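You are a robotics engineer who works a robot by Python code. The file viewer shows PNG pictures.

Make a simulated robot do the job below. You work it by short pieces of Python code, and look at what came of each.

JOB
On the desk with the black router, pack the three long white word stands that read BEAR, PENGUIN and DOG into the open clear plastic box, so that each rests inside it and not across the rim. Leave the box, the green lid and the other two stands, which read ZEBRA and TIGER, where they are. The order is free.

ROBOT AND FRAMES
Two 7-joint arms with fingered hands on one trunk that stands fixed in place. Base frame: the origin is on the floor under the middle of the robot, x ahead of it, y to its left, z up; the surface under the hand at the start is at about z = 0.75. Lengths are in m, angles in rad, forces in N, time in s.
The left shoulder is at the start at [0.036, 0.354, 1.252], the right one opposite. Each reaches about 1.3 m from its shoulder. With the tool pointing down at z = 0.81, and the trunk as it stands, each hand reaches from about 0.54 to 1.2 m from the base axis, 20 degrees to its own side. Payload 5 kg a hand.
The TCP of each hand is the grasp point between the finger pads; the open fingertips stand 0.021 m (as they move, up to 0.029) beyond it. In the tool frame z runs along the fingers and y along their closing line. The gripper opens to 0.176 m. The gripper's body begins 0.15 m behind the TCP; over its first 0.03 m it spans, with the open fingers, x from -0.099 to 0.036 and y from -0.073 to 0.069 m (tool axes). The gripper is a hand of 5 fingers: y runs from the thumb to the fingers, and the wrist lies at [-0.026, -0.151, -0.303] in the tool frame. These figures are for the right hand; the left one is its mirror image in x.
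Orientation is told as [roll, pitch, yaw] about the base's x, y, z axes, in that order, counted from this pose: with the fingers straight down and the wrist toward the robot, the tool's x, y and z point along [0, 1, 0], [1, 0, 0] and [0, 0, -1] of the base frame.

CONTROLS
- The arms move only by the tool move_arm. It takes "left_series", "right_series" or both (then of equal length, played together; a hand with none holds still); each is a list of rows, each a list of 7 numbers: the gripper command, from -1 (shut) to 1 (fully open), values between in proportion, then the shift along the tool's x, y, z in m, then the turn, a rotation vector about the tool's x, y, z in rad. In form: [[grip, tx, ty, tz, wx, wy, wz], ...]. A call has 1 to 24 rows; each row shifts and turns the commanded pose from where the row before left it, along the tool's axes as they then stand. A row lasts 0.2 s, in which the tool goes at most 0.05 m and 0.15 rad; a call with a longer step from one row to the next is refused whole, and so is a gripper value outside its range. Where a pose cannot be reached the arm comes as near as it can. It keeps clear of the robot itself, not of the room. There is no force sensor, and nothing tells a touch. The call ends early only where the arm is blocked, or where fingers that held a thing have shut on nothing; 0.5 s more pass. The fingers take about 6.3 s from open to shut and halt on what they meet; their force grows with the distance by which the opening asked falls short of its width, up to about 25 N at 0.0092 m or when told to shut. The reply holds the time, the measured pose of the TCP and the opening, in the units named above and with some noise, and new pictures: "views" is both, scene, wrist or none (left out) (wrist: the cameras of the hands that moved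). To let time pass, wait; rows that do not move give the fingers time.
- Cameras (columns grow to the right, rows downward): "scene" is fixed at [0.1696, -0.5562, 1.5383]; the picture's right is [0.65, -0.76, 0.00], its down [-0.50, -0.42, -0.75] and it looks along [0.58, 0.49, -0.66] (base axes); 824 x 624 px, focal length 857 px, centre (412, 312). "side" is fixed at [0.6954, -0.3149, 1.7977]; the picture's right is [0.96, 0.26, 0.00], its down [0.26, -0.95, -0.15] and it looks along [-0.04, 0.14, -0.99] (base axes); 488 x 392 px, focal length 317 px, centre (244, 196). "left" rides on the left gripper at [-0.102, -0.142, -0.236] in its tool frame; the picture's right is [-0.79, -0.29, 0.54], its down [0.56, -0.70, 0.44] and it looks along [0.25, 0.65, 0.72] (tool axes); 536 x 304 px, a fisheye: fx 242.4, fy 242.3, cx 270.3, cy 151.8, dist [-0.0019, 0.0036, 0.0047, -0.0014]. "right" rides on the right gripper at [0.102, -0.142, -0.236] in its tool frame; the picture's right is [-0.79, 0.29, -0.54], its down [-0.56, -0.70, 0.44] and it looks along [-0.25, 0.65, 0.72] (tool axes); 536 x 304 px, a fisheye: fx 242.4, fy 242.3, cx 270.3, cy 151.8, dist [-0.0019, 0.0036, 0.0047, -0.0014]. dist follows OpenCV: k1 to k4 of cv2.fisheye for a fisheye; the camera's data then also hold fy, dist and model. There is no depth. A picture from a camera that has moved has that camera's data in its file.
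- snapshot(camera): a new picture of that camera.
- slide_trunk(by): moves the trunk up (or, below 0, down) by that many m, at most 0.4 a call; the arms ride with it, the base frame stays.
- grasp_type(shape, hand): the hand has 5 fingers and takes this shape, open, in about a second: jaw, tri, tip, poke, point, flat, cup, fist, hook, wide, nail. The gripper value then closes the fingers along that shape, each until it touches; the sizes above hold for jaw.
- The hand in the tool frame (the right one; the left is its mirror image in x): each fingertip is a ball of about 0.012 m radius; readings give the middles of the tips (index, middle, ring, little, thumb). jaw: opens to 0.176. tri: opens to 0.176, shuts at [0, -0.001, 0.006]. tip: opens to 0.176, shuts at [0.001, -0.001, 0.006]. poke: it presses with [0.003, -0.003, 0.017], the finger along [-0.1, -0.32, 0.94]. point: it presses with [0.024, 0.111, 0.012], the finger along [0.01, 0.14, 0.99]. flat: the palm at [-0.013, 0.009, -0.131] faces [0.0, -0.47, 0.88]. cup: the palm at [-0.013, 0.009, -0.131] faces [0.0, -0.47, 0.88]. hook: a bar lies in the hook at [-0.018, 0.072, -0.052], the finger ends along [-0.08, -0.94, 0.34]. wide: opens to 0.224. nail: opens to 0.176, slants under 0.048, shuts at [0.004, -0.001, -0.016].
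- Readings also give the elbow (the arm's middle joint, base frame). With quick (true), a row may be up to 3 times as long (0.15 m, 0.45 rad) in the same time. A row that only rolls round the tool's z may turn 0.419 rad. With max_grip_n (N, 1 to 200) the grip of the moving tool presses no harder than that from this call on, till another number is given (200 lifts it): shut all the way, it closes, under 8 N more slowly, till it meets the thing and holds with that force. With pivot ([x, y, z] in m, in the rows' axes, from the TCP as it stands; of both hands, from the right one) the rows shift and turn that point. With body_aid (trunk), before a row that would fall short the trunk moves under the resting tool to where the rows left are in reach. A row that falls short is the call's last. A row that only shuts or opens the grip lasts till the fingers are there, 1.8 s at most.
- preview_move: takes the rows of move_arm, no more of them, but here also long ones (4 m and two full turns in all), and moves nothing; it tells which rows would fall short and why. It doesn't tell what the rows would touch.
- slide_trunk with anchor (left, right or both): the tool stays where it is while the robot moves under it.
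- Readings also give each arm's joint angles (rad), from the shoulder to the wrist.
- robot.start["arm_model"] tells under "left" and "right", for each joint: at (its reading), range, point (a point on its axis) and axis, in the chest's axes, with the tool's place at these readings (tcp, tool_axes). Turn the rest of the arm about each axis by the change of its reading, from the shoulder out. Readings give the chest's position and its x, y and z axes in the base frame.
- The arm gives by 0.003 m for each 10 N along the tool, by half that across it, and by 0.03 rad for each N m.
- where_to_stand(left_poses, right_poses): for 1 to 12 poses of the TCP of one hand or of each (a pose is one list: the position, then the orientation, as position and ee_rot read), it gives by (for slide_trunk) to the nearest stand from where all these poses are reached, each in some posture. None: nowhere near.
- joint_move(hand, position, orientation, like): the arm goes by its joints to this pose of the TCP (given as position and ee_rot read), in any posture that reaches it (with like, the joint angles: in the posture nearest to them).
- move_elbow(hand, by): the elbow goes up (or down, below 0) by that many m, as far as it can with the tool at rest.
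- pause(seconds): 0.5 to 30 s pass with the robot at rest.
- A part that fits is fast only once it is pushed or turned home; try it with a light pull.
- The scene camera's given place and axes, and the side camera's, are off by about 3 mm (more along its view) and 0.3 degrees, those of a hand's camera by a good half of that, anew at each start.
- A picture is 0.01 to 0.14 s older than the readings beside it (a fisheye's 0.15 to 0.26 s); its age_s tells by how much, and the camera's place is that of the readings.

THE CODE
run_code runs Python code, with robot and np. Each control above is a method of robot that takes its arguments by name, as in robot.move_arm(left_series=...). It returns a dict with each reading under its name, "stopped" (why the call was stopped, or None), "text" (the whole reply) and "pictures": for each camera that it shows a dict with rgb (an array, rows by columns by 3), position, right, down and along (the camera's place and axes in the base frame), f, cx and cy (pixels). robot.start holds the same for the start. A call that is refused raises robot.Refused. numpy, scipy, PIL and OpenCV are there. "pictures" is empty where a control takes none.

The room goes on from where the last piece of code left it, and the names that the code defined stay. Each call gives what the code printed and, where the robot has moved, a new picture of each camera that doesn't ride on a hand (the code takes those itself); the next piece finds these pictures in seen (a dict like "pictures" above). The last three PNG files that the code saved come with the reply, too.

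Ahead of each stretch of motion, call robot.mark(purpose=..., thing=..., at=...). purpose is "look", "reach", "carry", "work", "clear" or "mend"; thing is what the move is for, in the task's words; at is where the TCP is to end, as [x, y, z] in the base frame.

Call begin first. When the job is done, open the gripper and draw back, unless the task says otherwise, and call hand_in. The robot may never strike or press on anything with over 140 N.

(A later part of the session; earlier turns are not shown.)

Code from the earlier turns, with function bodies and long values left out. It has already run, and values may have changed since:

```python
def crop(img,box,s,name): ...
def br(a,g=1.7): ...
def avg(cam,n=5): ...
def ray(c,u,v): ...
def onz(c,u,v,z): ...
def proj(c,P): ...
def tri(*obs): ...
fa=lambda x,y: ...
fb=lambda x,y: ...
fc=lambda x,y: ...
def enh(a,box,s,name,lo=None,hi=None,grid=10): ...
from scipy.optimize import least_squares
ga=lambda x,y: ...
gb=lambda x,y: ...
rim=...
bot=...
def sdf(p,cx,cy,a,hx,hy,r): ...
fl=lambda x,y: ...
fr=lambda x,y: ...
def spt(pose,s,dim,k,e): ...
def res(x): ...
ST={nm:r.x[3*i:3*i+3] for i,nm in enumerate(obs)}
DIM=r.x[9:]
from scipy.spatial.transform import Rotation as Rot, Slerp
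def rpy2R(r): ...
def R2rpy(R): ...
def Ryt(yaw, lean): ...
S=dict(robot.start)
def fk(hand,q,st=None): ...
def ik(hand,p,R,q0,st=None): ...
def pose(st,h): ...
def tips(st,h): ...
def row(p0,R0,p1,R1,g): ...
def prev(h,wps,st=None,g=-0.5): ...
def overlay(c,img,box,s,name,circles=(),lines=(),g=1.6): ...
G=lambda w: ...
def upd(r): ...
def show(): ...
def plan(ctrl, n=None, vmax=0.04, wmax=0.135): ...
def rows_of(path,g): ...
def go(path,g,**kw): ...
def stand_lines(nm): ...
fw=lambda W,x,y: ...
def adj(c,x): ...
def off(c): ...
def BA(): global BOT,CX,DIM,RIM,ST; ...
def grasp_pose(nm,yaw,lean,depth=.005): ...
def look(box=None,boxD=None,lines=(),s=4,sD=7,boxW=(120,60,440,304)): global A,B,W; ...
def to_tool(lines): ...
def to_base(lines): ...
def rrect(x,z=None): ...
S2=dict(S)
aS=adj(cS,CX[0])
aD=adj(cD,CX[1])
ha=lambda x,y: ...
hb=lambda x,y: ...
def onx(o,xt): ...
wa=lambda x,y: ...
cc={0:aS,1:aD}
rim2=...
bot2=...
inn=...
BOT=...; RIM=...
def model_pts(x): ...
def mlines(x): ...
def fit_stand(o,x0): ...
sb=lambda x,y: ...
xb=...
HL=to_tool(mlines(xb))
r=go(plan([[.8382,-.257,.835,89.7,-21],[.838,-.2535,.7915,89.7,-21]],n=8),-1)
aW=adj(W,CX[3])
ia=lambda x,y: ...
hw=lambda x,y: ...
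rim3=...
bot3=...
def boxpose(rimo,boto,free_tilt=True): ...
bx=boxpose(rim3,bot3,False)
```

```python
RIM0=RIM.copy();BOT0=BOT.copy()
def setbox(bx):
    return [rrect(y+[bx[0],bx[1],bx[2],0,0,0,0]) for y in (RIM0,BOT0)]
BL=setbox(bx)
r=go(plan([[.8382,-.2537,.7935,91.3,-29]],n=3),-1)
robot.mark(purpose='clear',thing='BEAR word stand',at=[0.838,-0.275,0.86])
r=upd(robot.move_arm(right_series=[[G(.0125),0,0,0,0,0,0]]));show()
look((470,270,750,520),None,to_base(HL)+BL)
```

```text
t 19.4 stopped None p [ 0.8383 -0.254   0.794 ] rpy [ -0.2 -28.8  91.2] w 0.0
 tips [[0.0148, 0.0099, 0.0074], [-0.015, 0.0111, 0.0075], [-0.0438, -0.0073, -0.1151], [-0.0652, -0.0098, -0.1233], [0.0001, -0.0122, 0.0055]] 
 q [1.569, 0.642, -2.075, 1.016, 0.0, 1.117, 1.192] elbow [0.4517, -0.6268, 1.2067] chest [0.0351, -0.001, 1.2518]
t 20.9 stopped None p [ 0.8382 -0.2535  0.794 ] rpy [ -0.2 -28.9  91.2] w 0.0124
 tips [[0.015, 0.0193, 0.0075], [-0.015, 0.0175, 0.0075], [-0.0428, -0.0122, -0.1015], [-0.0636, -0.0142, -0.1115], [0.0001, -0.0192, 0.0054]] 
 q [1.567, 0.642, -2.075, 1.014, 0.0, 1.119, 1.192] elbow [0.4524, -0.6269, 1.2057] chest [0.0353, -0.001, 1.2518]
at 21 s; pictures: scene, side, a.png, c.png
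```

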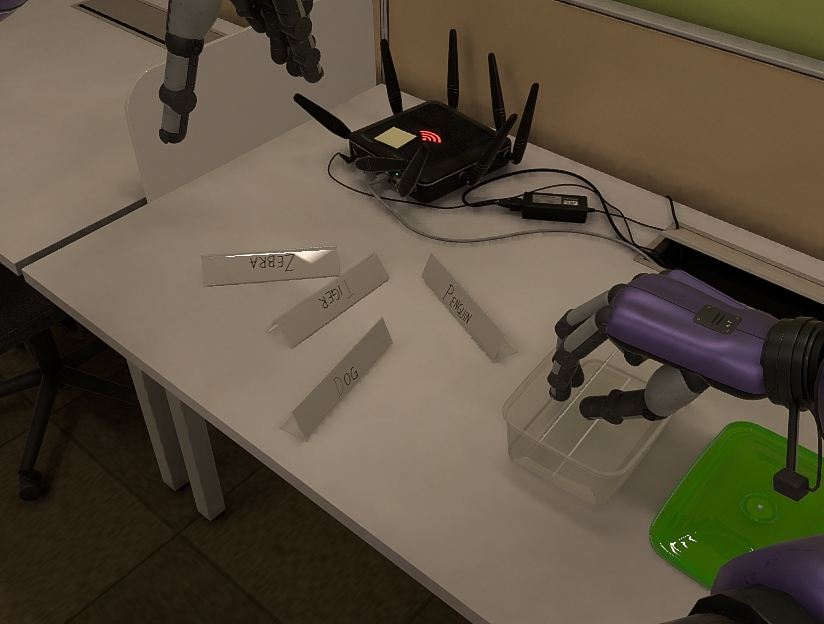

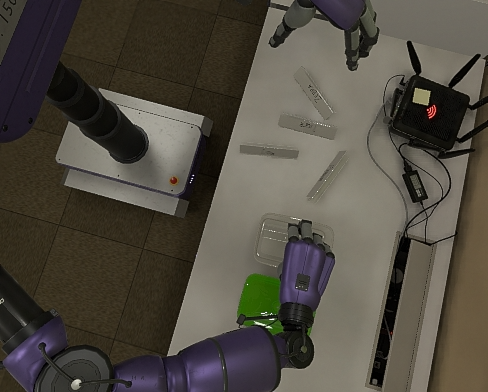

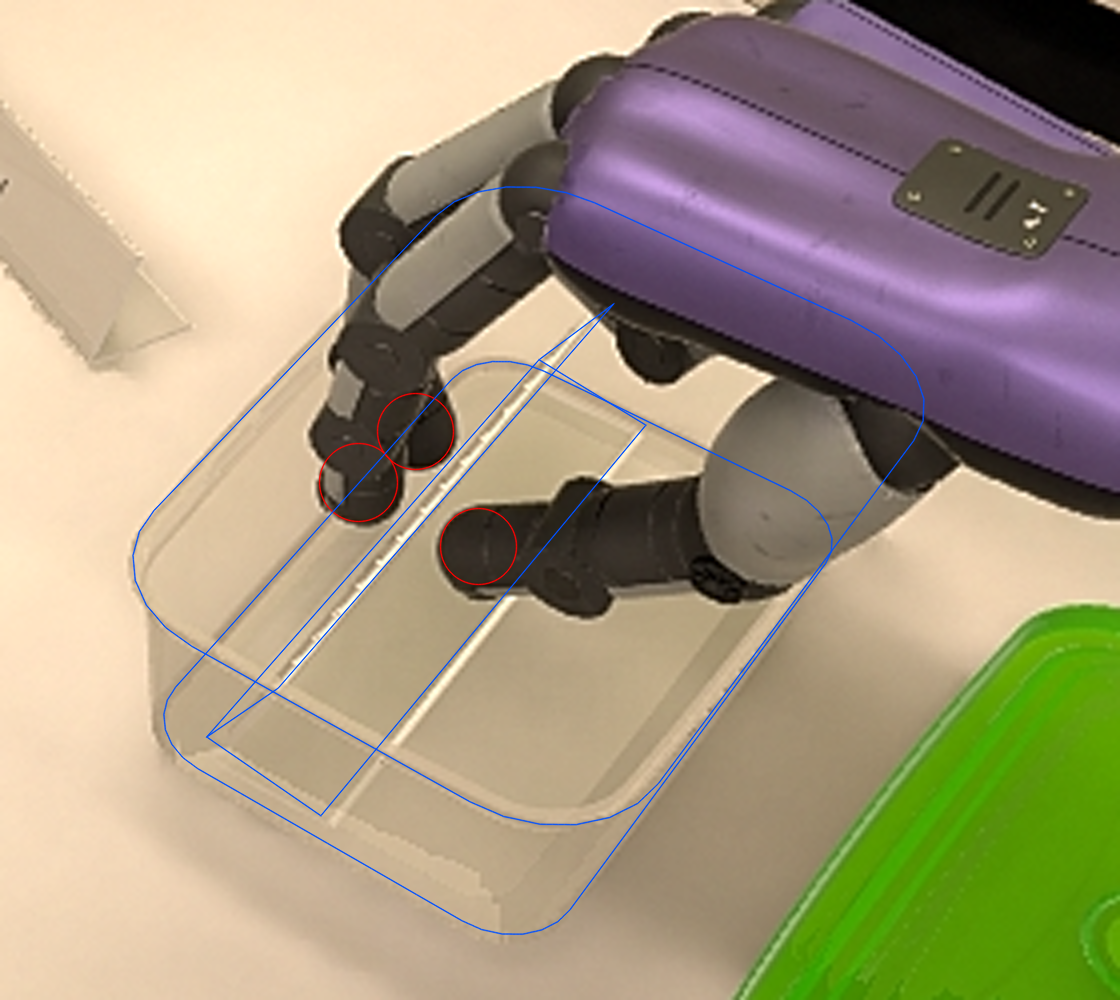

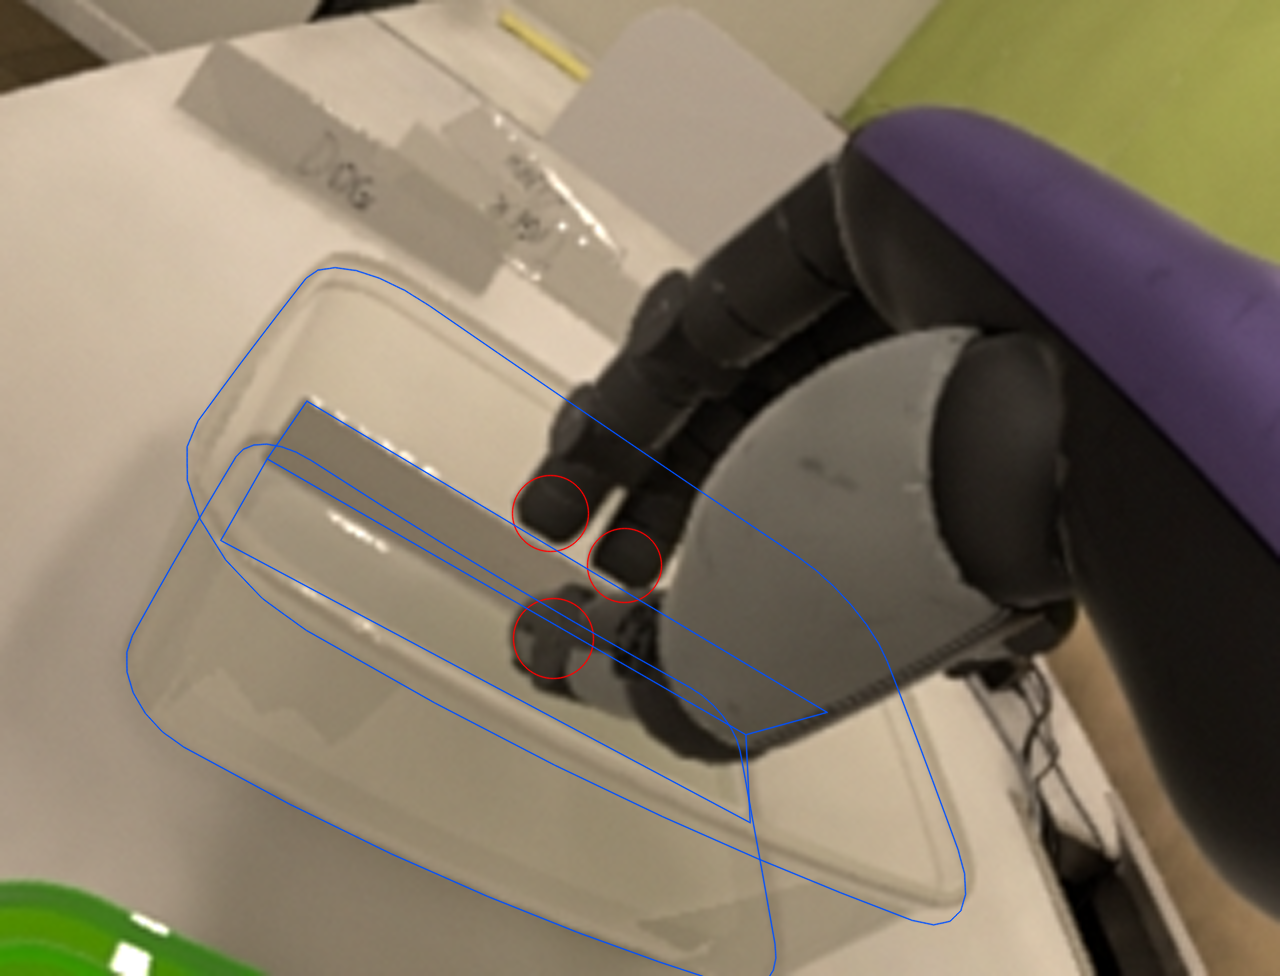

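```python
yd=np.degrees(ST['dog'][2])+90
gD,RD=grasp_pose('dog',yd,21);print(gD,yd)
yp=np.degrees(ST['peng'][2])-90
gP,RP=grasp_pose('peng',yp,21);print(gP,yp)
preD=gD-.055*RD[:,2]
print(prev('right',[([.838,-.27,.87],Ryt(91,-25)),(preD,RD),(gD,RD),(gD+[0,0,.1],RD),([.84,-.31,.88],Ryt(92,21)),([.84,-.32,.79],Ryt(92,25)),([.84,-.31,.88],Ryt(92,21)),(gP-.08*RP[:,2],RP),(gP,RP)]))
p,_=pose(S,'right')
path=plan([[p[0],p[1]-.014,p[2]+.04,91.3,-29],[p[0]-.005,p[1]-.02,.89,92,-24],[preD[0]+.01,preD[1]-.005,.90,yd,19],[*preD,yd,21]],n=17)
for q,Q in path: print(q,np.degrees(R2rpy(Q)).round(1))
print(robot.preview_move(right_series=rows_of(path,G(.03)))['text'])
```

```text
[0.6919 0.0037 0.7856] 99.4538875734404
[ 0.9021 -0.0301  0.7856] -21.755668905401677
right hand would fall short: row 8, 9 (row 8: joint 5, 7 at its end (1 is at the shoulder); short by 0.121 m and 0.855 rad; another posture of the arm reaches the last pose; with body_aid the robot looks for a place from which the rows are in reach)
right fingertips at the last pose, as now bent (base frame): [[0.921, -0.021, 0.772], [0.909, -0.048, 0.773], [0.908, -0.078, 0.883], [0.903, -0.099, 0.895], [0.882, -0.022, 0.788]]
[ 0.8382 -0.2571  0.8048] [ -0.1 -28.9  91.2]
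[ 0.8377 -0.2636  0.8266] [ -0.1 -28.5  91.3]
[ 0.8363 -0.2695  0.8543] [ -0.  -27.1  91.6]
[ 0.8287 -0.2595  0.8764] [  0.  -23.4  92.1]
[ 0.8165 -0.2352  0.8845] [  0.  -19.1  92.9]
[ 0.8043 -0.2099  0.8889] [  0.  -15.   93.6]
[ 0.7922 -0.1843  0.8917] [  0.  -11.   94.3]
[ 0.7802 -0.1586  0.8936] [ 0.  -7.1 94.9]
[ 0.7683 -0.1328  0.8948] [ 0.  -3.3 95.6]
[ 0.7563 -0.107   0.8954] [ 0.   0.6 96.3]
[ 0.7443 -0.0813  0.8947] [ 0.   4.4 96.9]
[ 0.7321 -0.0557  0.8923] [ 0.   8.2 97.6]
[ 0.7198 -0.0306  0.8874] [ 0.  12.  98.2]
[ 0.7075 -0.0066  0.8783] [ 0.  15.8 98.8]
[0.6962 0.0136 0.8622] [ 0.  19.1 99.3]
[0.6905 0.0216 0.8461] [ 0.  20.6 99.4]
[0.6886 0.0232 0.837 ] [ 0.  21.  99.5]
every row is in reach
right fingertips at the last pose, as now bent (base frame): [[0.67, 0.036, 0.824], [0.7, 0.04, 0.824], [0.726, 0.055, 0.935], [0.746, 0.061, 0.947], [0.691, 0.003, 0.84]]
at 21 s; pictures: scene, side
```

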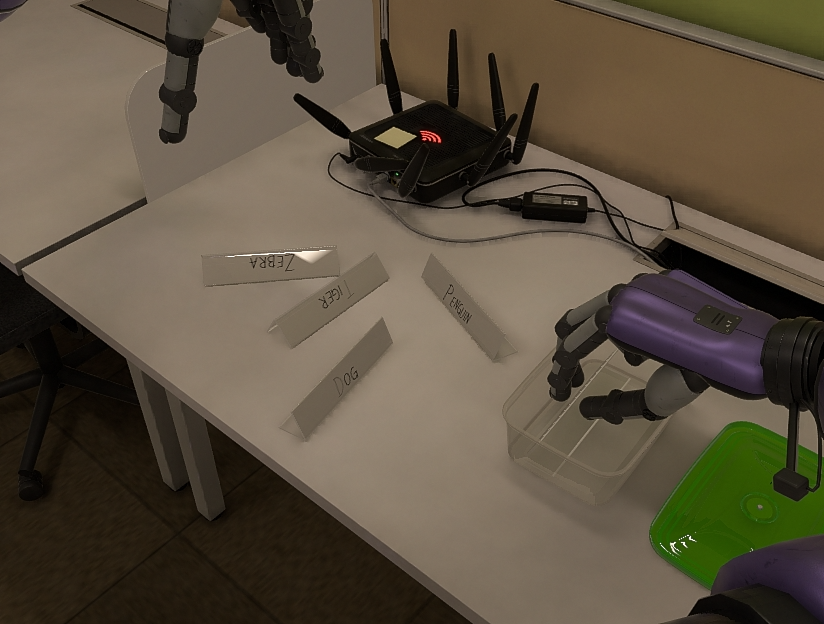

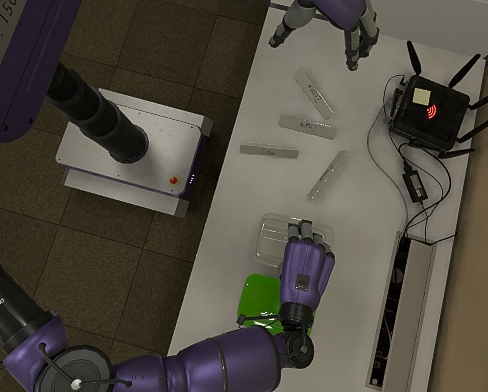

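```python
preP=gP-.055*RP[:,2]
for l1,l2 in((-29,-25),(-25,-15),(-20,-5),(-35,-35),(-10,5)):
    path=plan([[p[0],p[1]-.014,p[2]+.04,91.3,-29],[p[0],p[1]-.02,.89,86,-29],[.85,-.19,.90,50,l1],[.88,-.11,.90,10,l2],[preP[0]+.01,preP[1]-.008,.885,yp,19],[*preP,yp,21]],n=24)
    rows=rows_of(path,G(.03))
    print(l1,l2,max(np.linalg.norm(r[4:]) for r in rows),robot.preview_move(right_series=rows)['text'].split('\n')[0])
    wps=path[1::2]+[(gP,RP),(gP+[0,0,.1],RP),([.84,-.31,.88],Ryt(92,21)),([.84,-.32,.79],Ryt(92,25)),([.84,-.31,.88],Ryt(92,21)),(preD,RD),(gD,RD),(gD+[0,0,.1],RD),([.84,-.285,.88],Ryt(92,-5)),([.84,-.285,.80],Ryt(92,-5))]
    print('   ',prev('right',wps).split('\n')[0])
```

```text
-29 -25 0.11629284822939066 every row is in reach
    every row is in reach
-25 -15 0.11249467428434985 every row is in reach
    every row is in reach
-20 -5 0.10991869753879914 every row is in reach
    every row is in reach
-35 -35 0.12168665985749183 every row is in reach
    every row is in reach
-10 5 0.10893160361364082 right hand would fall short: row 15, 16, 17, 18, 19, 20, 21, 22, 23 (row 15: joint 5, 7 at its end (1 is at the shoulder); short by 0.013 m and 0.122 rad; another posture of the arm reaches the last pose; with body_aid the robot looks for a place from which the rows are in reach)
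    right hand would fall short: row 8, 9, 10, 11, 12, 13, 14, 15 (row 8: joint 5, 7 at its end (1 is at the shoulder); short by 0.025 m and 0.227 rad; another posture of the arm reaches the last pose; with body_aid the robot looks for a place from which the rows are in reach)
at 21 s; pictures: scene, side
```

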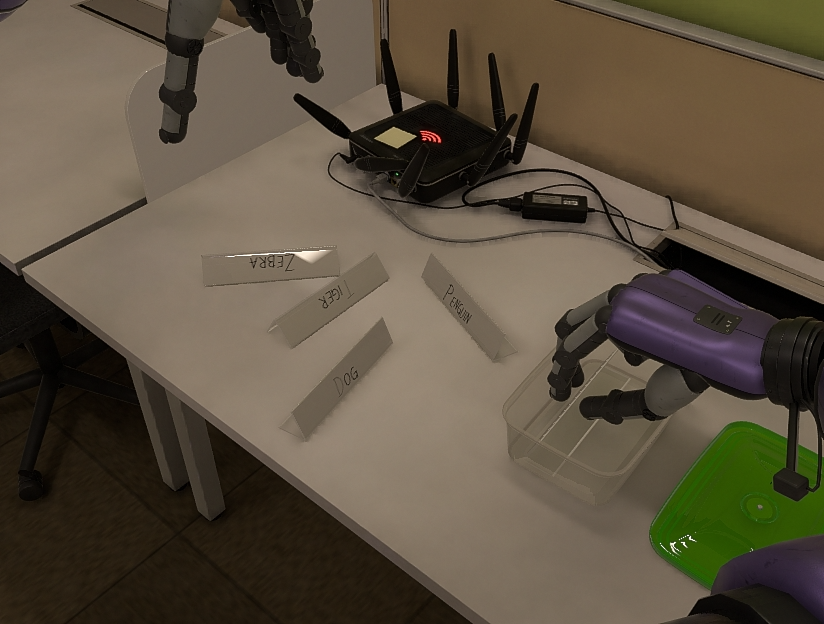

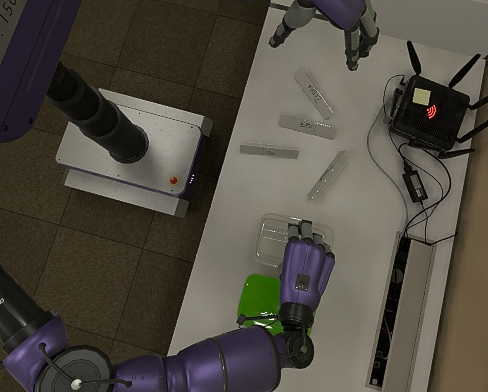

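```python
path=plan([[p[0],p[1]-.014,p[2]+.04,91.3,-29],[p[0],p[1]-.02,.89,86,-29],[.85,-.19,.90,50,-29],[.88,-.11,.90,10,-25],[preP[0]+.01,preP[1]-.008,.885,yp,19],[*preP,yp,21]],n=24)
print([round(q[2],3) for q,Q in path])
g=[G(.0125)]*4+[G(.024)]*20
robot.mark(purpose='reach',thing='PENGUIN word stand',at=list(map(float,gP)))
r=go(path,g)
look((380,200,730,520),(230,120,370,290),stand_lines('peng')+BL,s=3.5,sD=6)
```

```text
[np.float64(0.807), np.float64(0.834), np.float64(0.868), np.float64(0.886), np.float64(0.892), np.float64(0.895), np.float64(0.897), np.float64(0.898), np.float64(0.899), np.float64(0.9), np.float64(0.9), np.float64(0.9), np.float64(0.9), np.float64(0.899), np.float64(0.898), np.float64(0.897), np.float64(0.895), np.float64(0.893), np.float64(0.891), np.float64(0.887), np.float64(0.88), np.float64(0.867), np.float64(0.848), np.float64(0.837)]
t 26.2 stopped None p [ 0.9208 -0.0368  0.8359] rpy [ -0.1  21.3 -21.4] w 0.0238
 tips [[0.0147, 0.0247, 0.0068], [-0.0146, 0.0253, 0.0076], [-0.0428, -0.0122, -0.097], [-0.0619, -0.0147, -0.1083], [-0.0005, -0.0259, 0.0056]] 
 q [1.669, 0.098, -1.812, 0.962, 1.459, -1.3, 1.283] elbow [0.5376, -0.3675, 1.2615] chest [0.0354, -0.0011, 1.2518]
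at 26 s; pictures: scene, side, a.png, b.png, c.png
```

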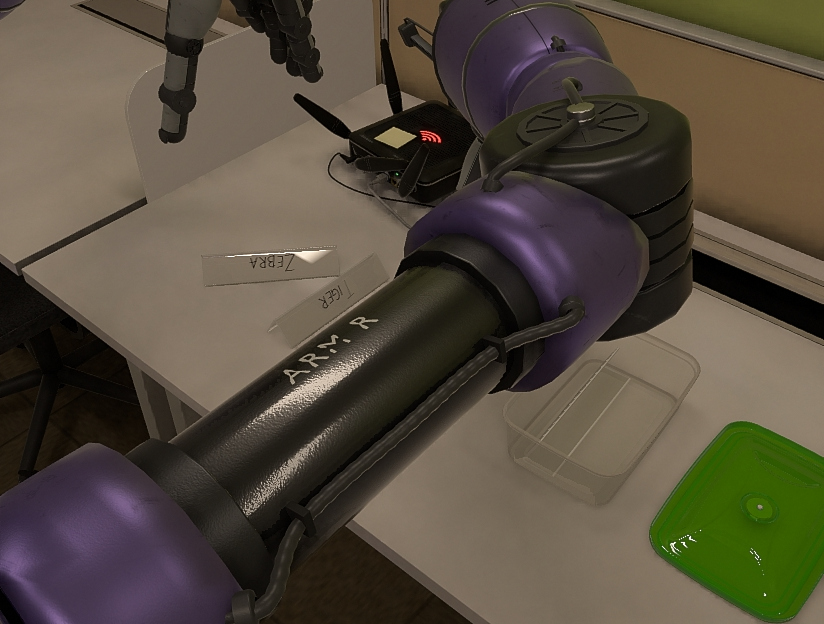

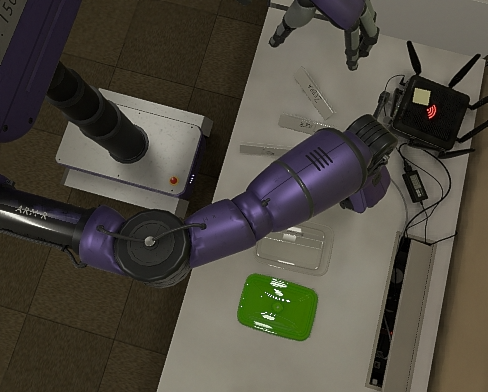

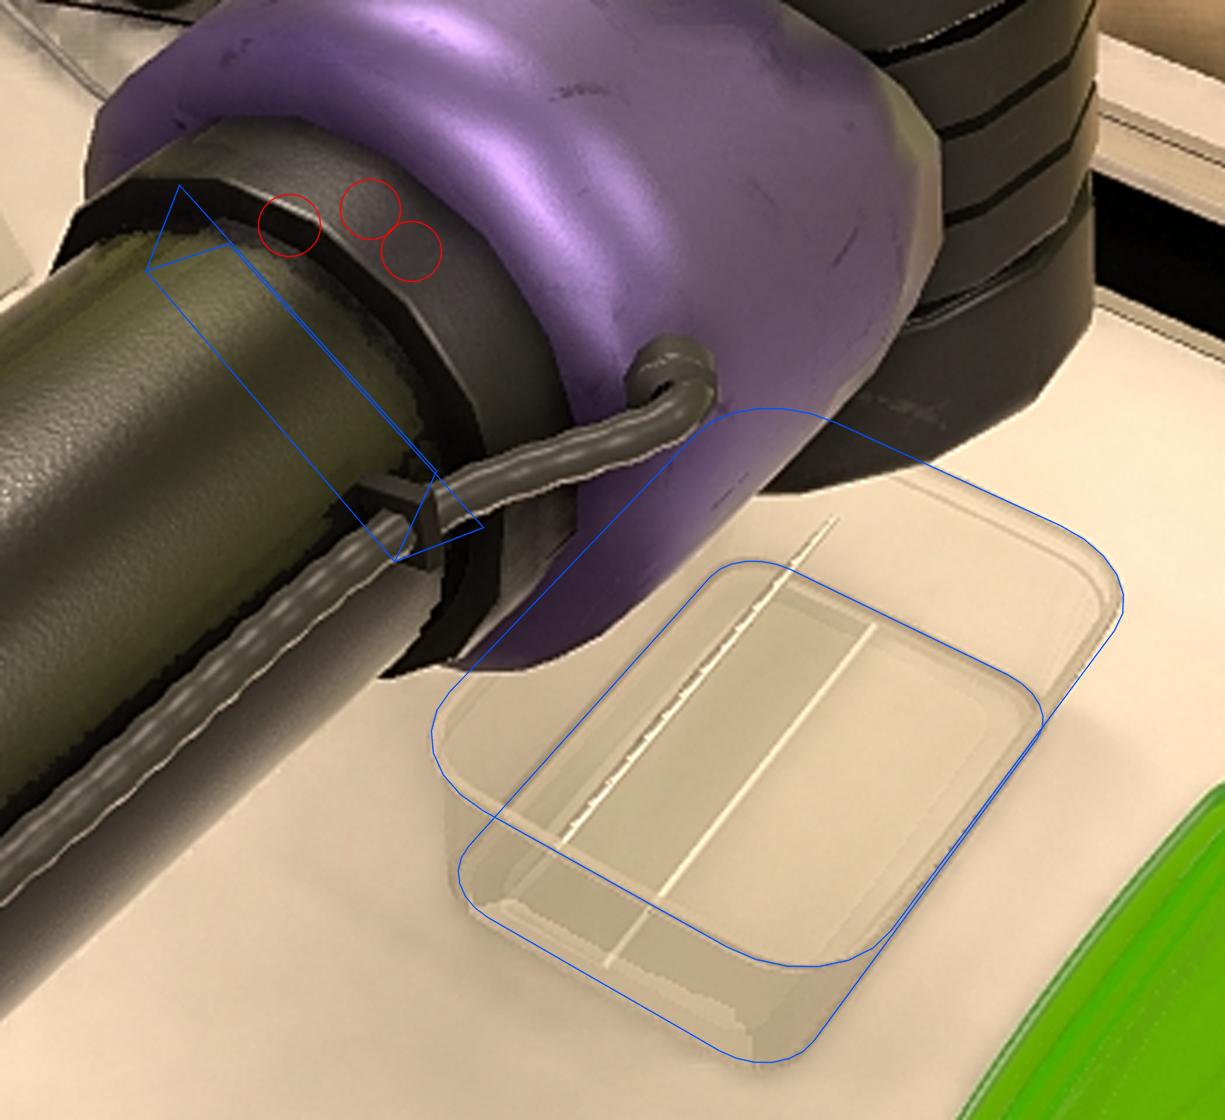

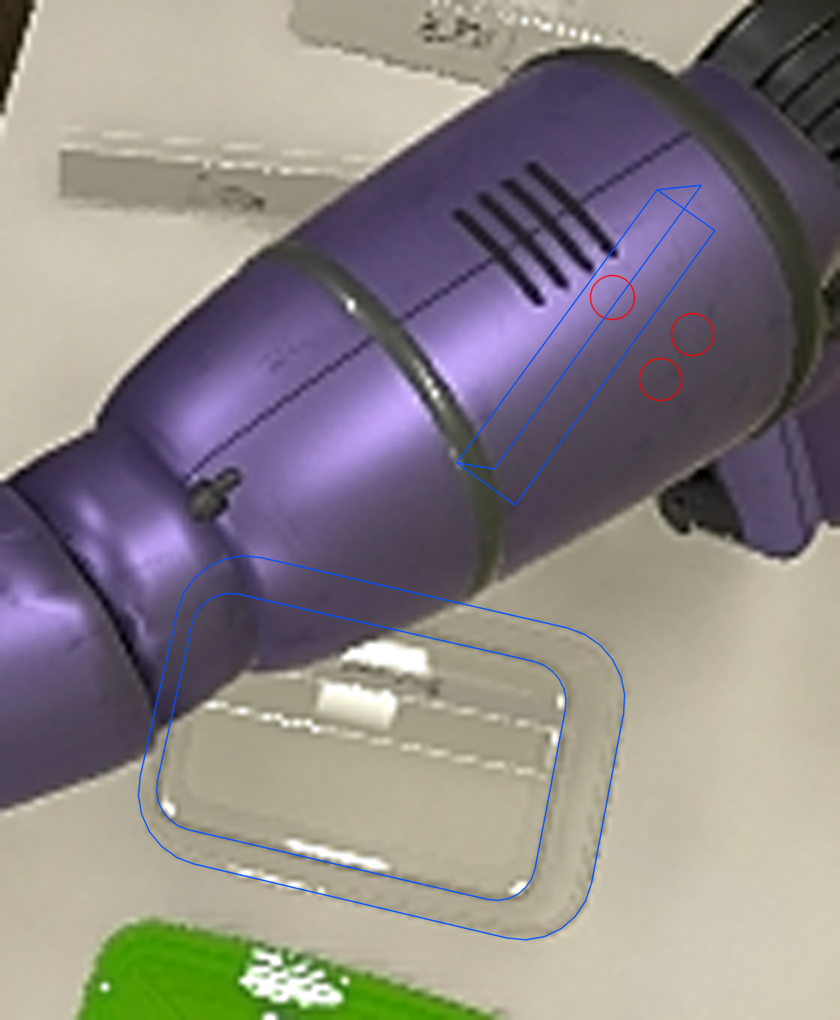

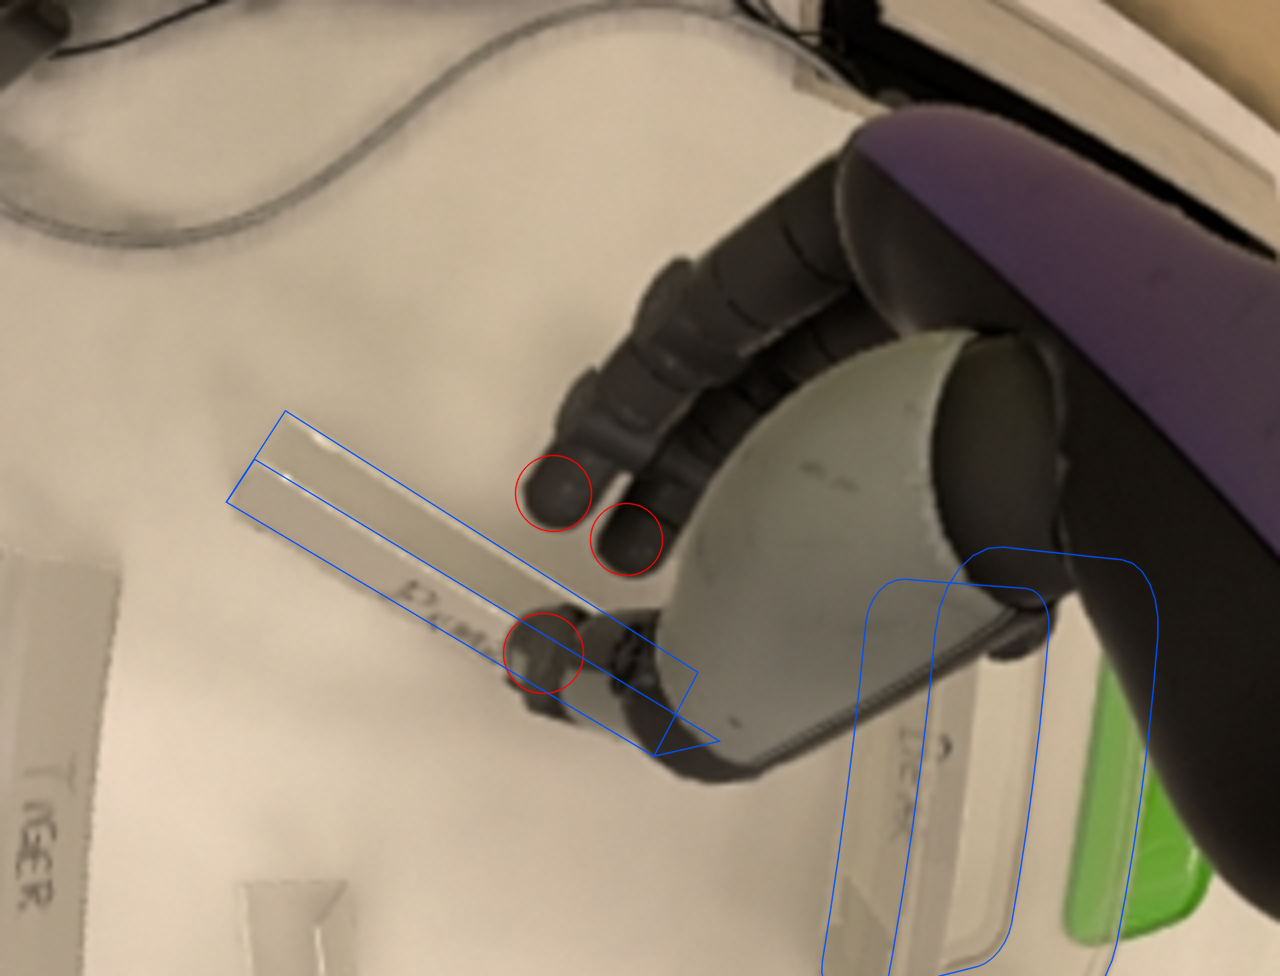

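```python
ja=lambda x,y:(aS,380+x/3.5,200+y/3.5);jb=lambda x,y:(aD,230+x/6,120+y/6)
xBear=fit_stand([('t',-1,ja(837,515)),('t',1,ja(556,852)),('f',-1,ja(876,623)),('f',1,ja(605,968)),('t',-1,jb(562,730)),('f',-1,jb(546,778))],[.84,-.24,.755,0,0,np.pi])
gP,RP=grasp_pose('peng',yp,21,.0035)
go(plan([[*gP,yp,21]],n=5),G(.018))
r=upd(robot.move_arm(right_series=[[-1,0,0,0,0,0,0]],max_grip_n=12));show()
look(None,None,stand_lines('peng'))
```

```text
fit [ 0.8352 -0.2383  0.7579] [ -1.8  -0.1 183.4] res [-0.2  0.1 -0.1  0.2  0.1 -0.2  0.1 -0.2  0.8  0.6 -0.8 -0.3]
   ('o', 1) [ 0.737  -0.2441  0.758 ]
   ('f', 1) [ 0.7393 -0.2837  0.7567]
   ('t', 1) [ 0.738  -0.2606  0.7973]
   ('o', -1) [ 0.9335 -0.2325  0.7578]
   ('f', -1) [ 0.9358 -0.2722  0.7565]
   ('t', -1) [ 0.9345 -0.249   0.7971]
t 27.8 stopped None p [ 0.9008 -0.0293  0.7874] rpy [ -0.3  20.8 -21.9] w 0.0182
 tips [[0.0152, 0.0214, 0.0066], [-0.0148, 0.0215, 0.0066], [-0.0429, -0.0131, -0.0971], [-0.0644, -0.0137, -0.108], [0.0001, -0.0233, 0.0048]] 
 q [1.62, 0.103, -1.826, 1.016, 1.398, -1.271, 1.363] elbow [0.5359, -0.3718, 1.2349] chest [0.0354, -0.0008, 1.2518]
t 29.5 stopped None p [ 0.9008 -0.0295  0.7876] rpy [ -0.3  20.8 -21.9] w 0.0
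 tips [[0.0156, 0.0114, 0.007], [-0.0143, 0.0107, 0.0071], [-0.044, -0.0117, -0.1071], [-0.063, -0.0124, -0.1166], [-0.0002, -0.0138, 0.0047]] 
 q [1.62, 0.103, -1.827, 1.016, 1.398, -1.271, 1.363] elbow [0.5359, -0.3718, 1.2349] chest [0.0353, -0.0009, 1.2518]
at 30 s; pictures: scene, side, c.png
```

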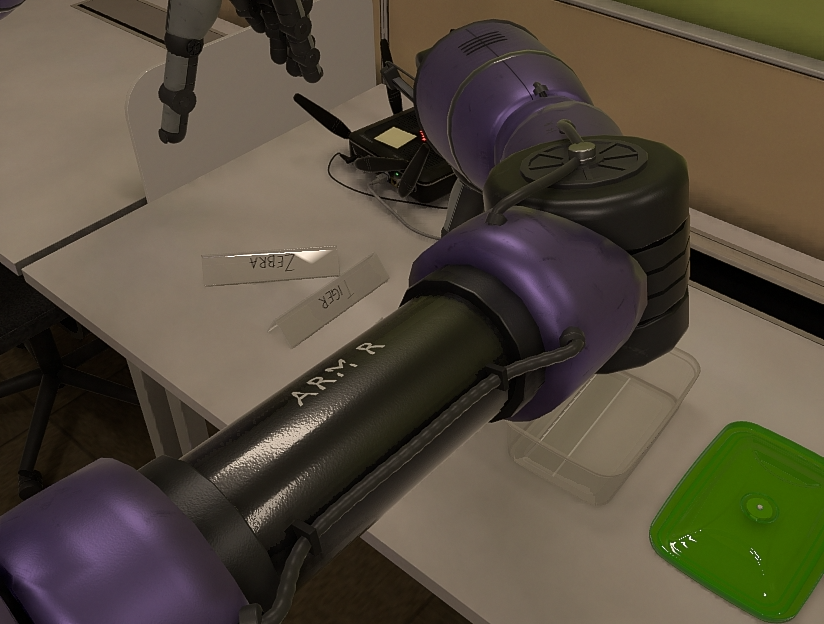

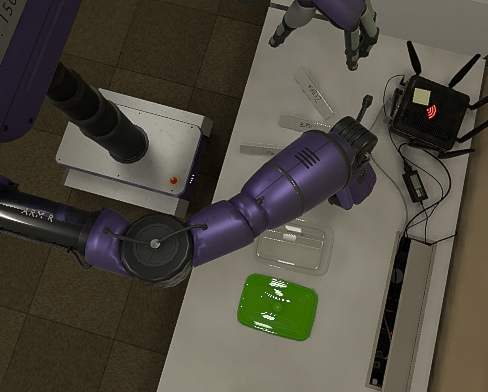

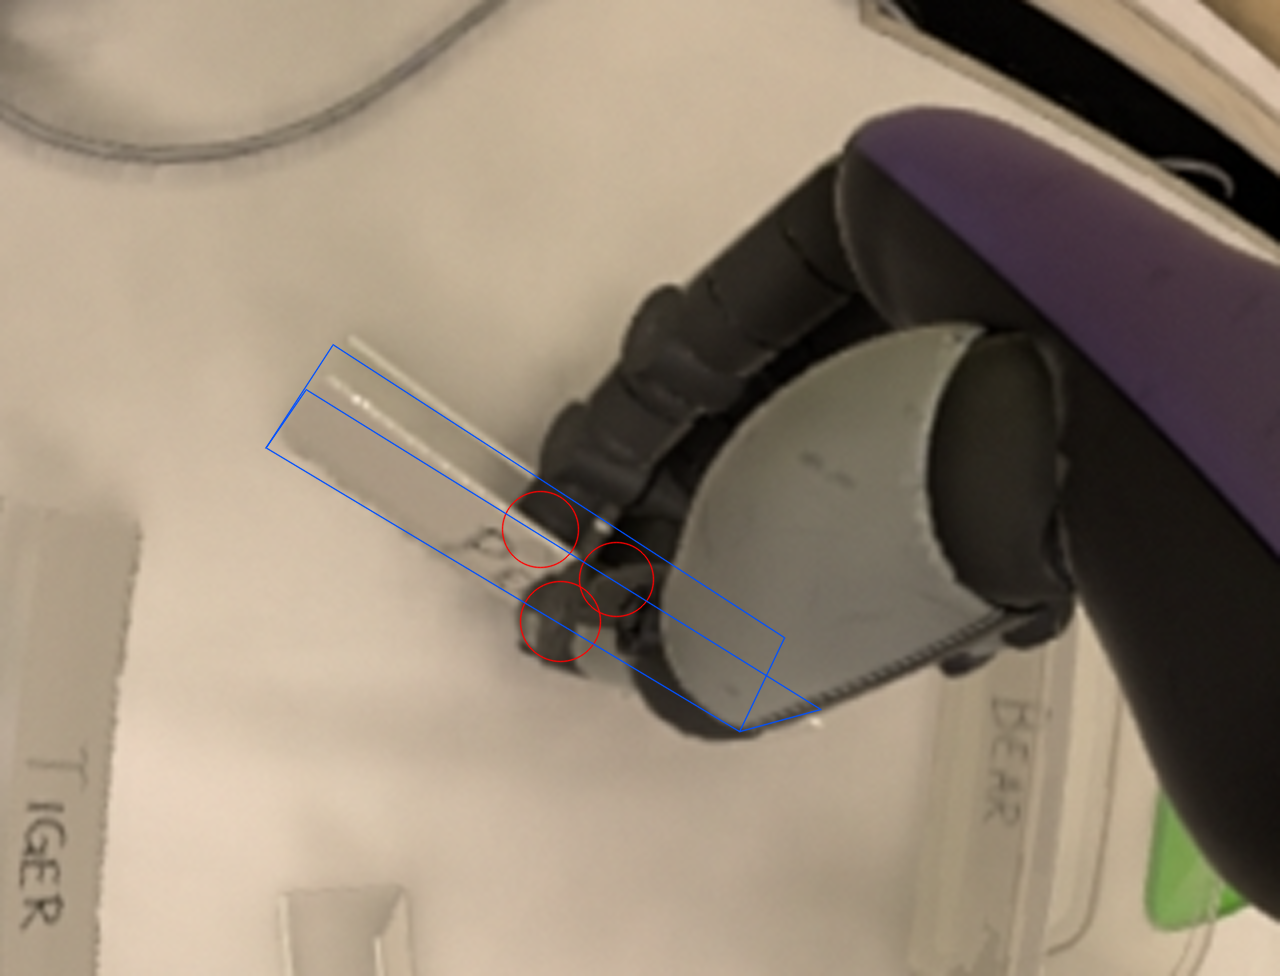

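```python
def mkhw():
    a=adj(W,CX[3]);return lambda x,y:(a,120+x/4-.5,60+y/4-.5)
hw=mkhw()
xp=fit_stand([('t',-1,hw(328,376)),('f',-1,hw(347,336)),('o',-1,hw(281,440)),('t',1,hw(818,723))],[*ST['peng'][:2],.751,0,0,ST['peng'][2]+np.pi])
HL=to_tool(mlines(xp))
p,_=pose(S,'right')
robot.mark(purpose='carry',thing='PENGUIN word stand',at=[0.84,-0.319,0.798])
path=plan([[p[0],p[1],.89,yp+3,21],[.865,-.20,.895,55,19],[.84,-.313,.875,94.5,18]],wmax=.125)
for q,Q in path[:6]: print(q,np.degrees(R2rpy(Q)).round(1))
r=go(path,-1)
if r: look((470,230,750,520),(230,190,350,300),to_base(HL)+BL+mlines(xBear))
```

```text
fit [ 0.8878 -0.0255  0.7522] [ -2.2   1.5 245.4] res [ 0.1  0.2  0.6  0.5 -0.8 -0.6  0.1 -0.2]
   ('o', 1) [ 0.8469 -0.115   0.7496]
   ('f', 1) [ 0.883  -0.1315  0.748 ]
   ('t', 1) [ 0.8617 -0.123   0.7888]
   ('o', -1) [0.9288 0.0639 0.7549]
   ('f', -1) [0.9649 0.0474 0.7534]
   ('t', -1) [0.9436 0.056  0.7941]
[ 0.9007 -0.03    0.8033] [ -0.2  20.8 -21.2]
[ 0.8996 -0.0353  0.8342] [ -0.2  20.8 -18. ]
[ 0.8966 -0.0493  0.8631] [ -0.1  20.7 -11. ]
[ 0.8934 -0.0646  0.8779] [-0.  20.6 -4. ]
[ 0.8901 -0.0803  0.8862] [-0.  20.4  3. ]
[ 0.8868 -0.0963  0.8906] [-0.  20.2 10.1]
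t 33.8 stopped None p [ 0.8388 -0.316   0.8752] rpy [-0.2 17.6 94.4] w 0.0
 tips [[0.0156, 0.0114, 0.007], [-0.0155, 0.0103, 0.0067], [-0.0438, -0.0081, -0.1156], [-0.065, -0.0093, -0.1231], [-0.0002, -0.0138, 0.0047]] 
 q [1.59, 0.627, -1.553, 1.281, 1.819, -1.354, -1.031] elbow [0.4615, -0.6156, 1.2314] chest [0.0346, -0.0009, 1.2511]
at 34 s; pictures: scene, side, a.png, b.png, c.png
```

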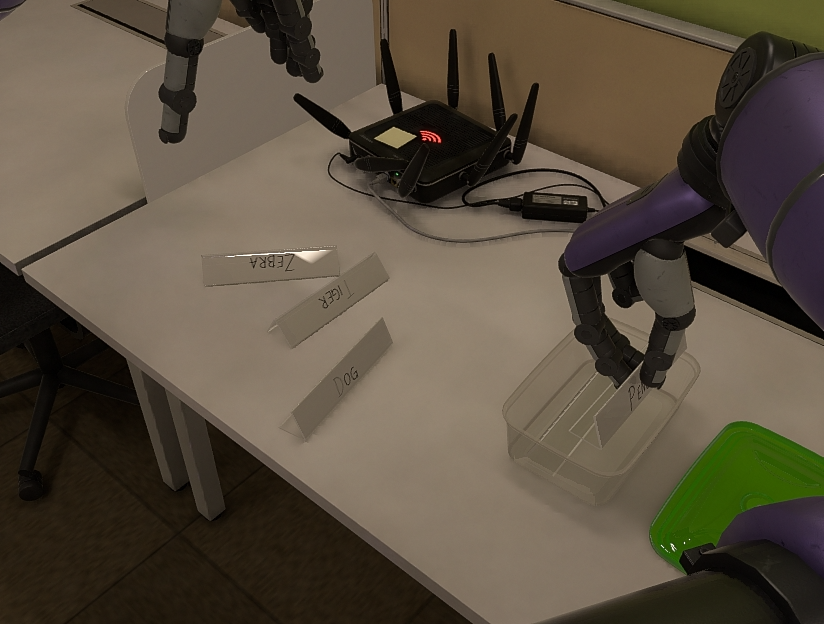

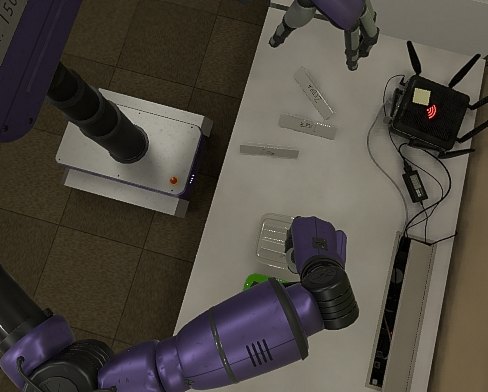

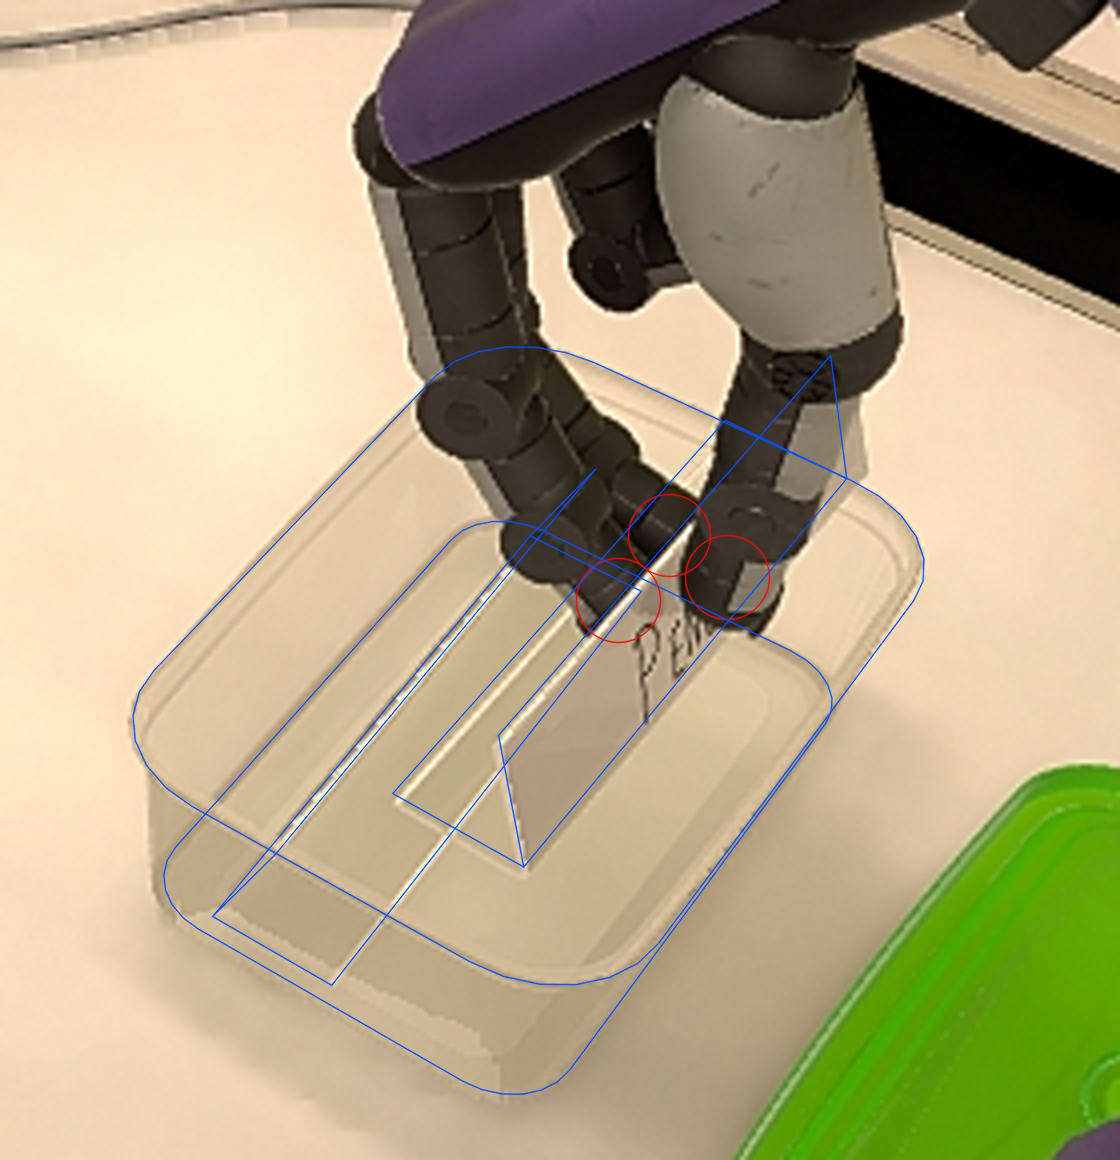

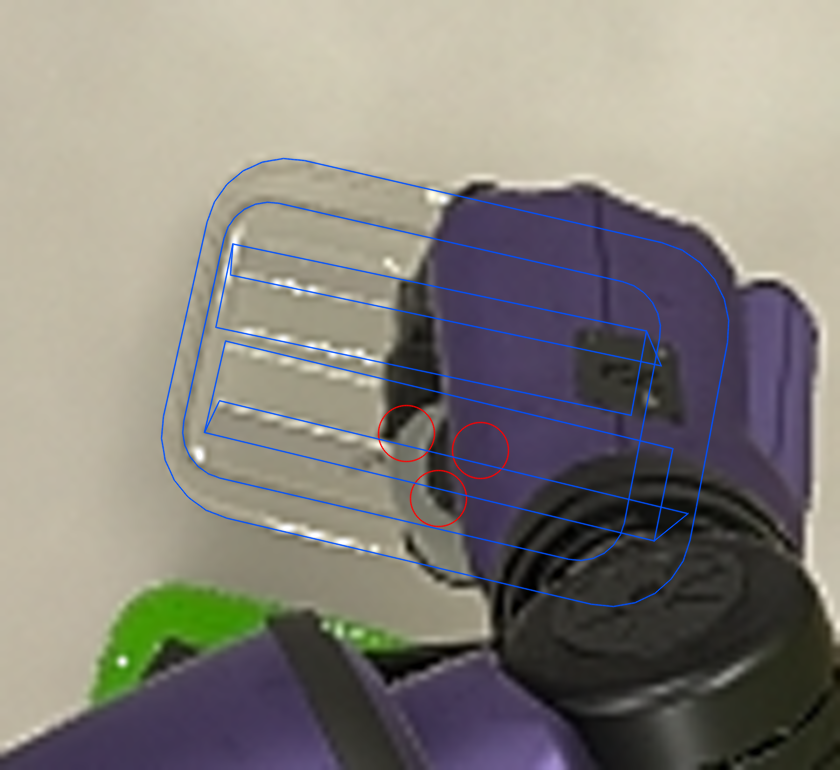

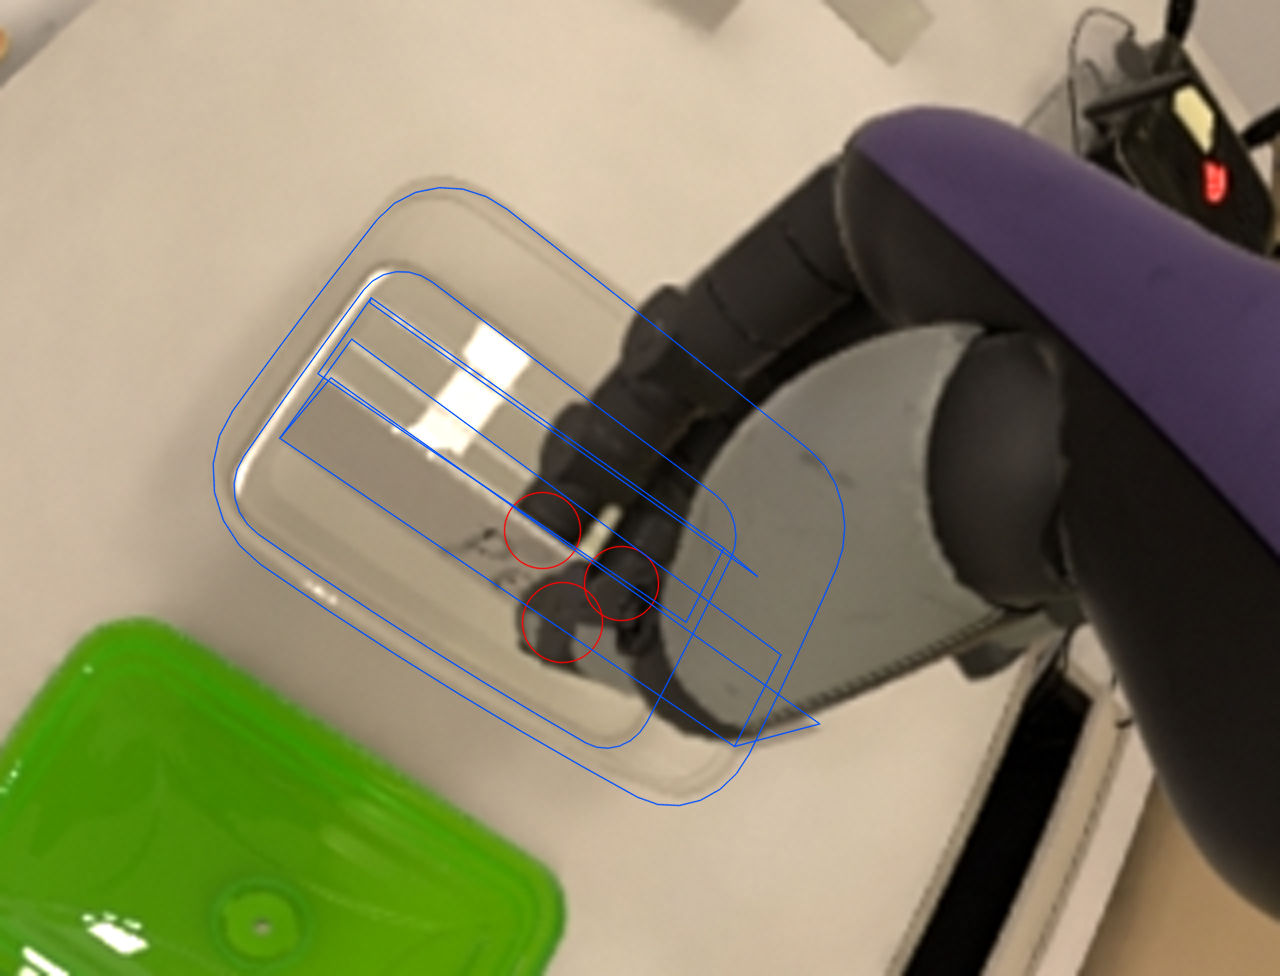

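```python
hw=mkhw()
p,R=pose(S,'right');print('cam in tool',R.T@(W['position']-p))
oS=[('t',-1,ha(499,737)),('o',-1,ha(525,871)),('f',-1,ha(397,803)),('o',1,ha(866,472)),('t',-1,hb(221,404)),('f',-1,hb(226,343))]
oW=[('t',-1,hw(328,376)),('f',-1,hw(347,336)),('o',-1,hw(281,440)),('t',1,hw(818,723))]
x1=fit_stand(oS,[.84,-.328,.84,0,0,.04])
x2=fit_stand(oS+oW,[.84,-.328,.84,0,0,.04])
enh(W['rgb'],(160,95,345,275),6,'b.png',lo=75,hi=150)
enh(A['rgb'],(560,300,710,460),7,'a.png',lo=60,hi=140)
```

```text
cam in tool [ 0.1023 -0.1422 -0.2357]
fit [ 0.8413 -0.3303  0.8411] [-1.1  0.1  0.9] res [-0.7  0.7  0.8 -0.1  0.2 -1.  -0.2  0.3 -0.4 -0.6  0.1  0.2]
   ('o', 1) [ 0.9397 -0.3288  0.8409]
   ('f', 1) [ 0.9391 -0.2891  0.8401]
   ('t', 1) [ 0.9396 -0.3128  0.8804]
   ('o', -1) [ 0.7429 -0.3318  0.8413]
   ('f', -1) [ 0.7423 -0.2921  0.8405]
   ('t', -1) [ 0.7427 -0.3158  0.8808]
fit [ 0.8404 -0.3298  0.8414] [-1.2  0.6  1.2] res [-1.   0.4  0.5 -0.3 -0.2 -0.9 -1.4  0.5 -0.6 -0.6 -0.2  0.1 -0.  -0.3
  0.3  1.7 -1.2  0.1  0.9  1.5]
   ('o', 1) [ 0.9388 -0.3278  0.8404]
   ('f', 1) [ 0.938  -0.2881  0.8396]
   ('t', 1) [ 0.9389 -0.3117  0.88  ]
   ('o', -1) [ 0.742  -0.3319  0.8424]
   ('f', -1) [ 0.7411 -0.2921  0.8415]
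   ('t', -1) [ 0.742  -0.3157  0.8819]
at 34 s; pictures: b.png, a.png
```

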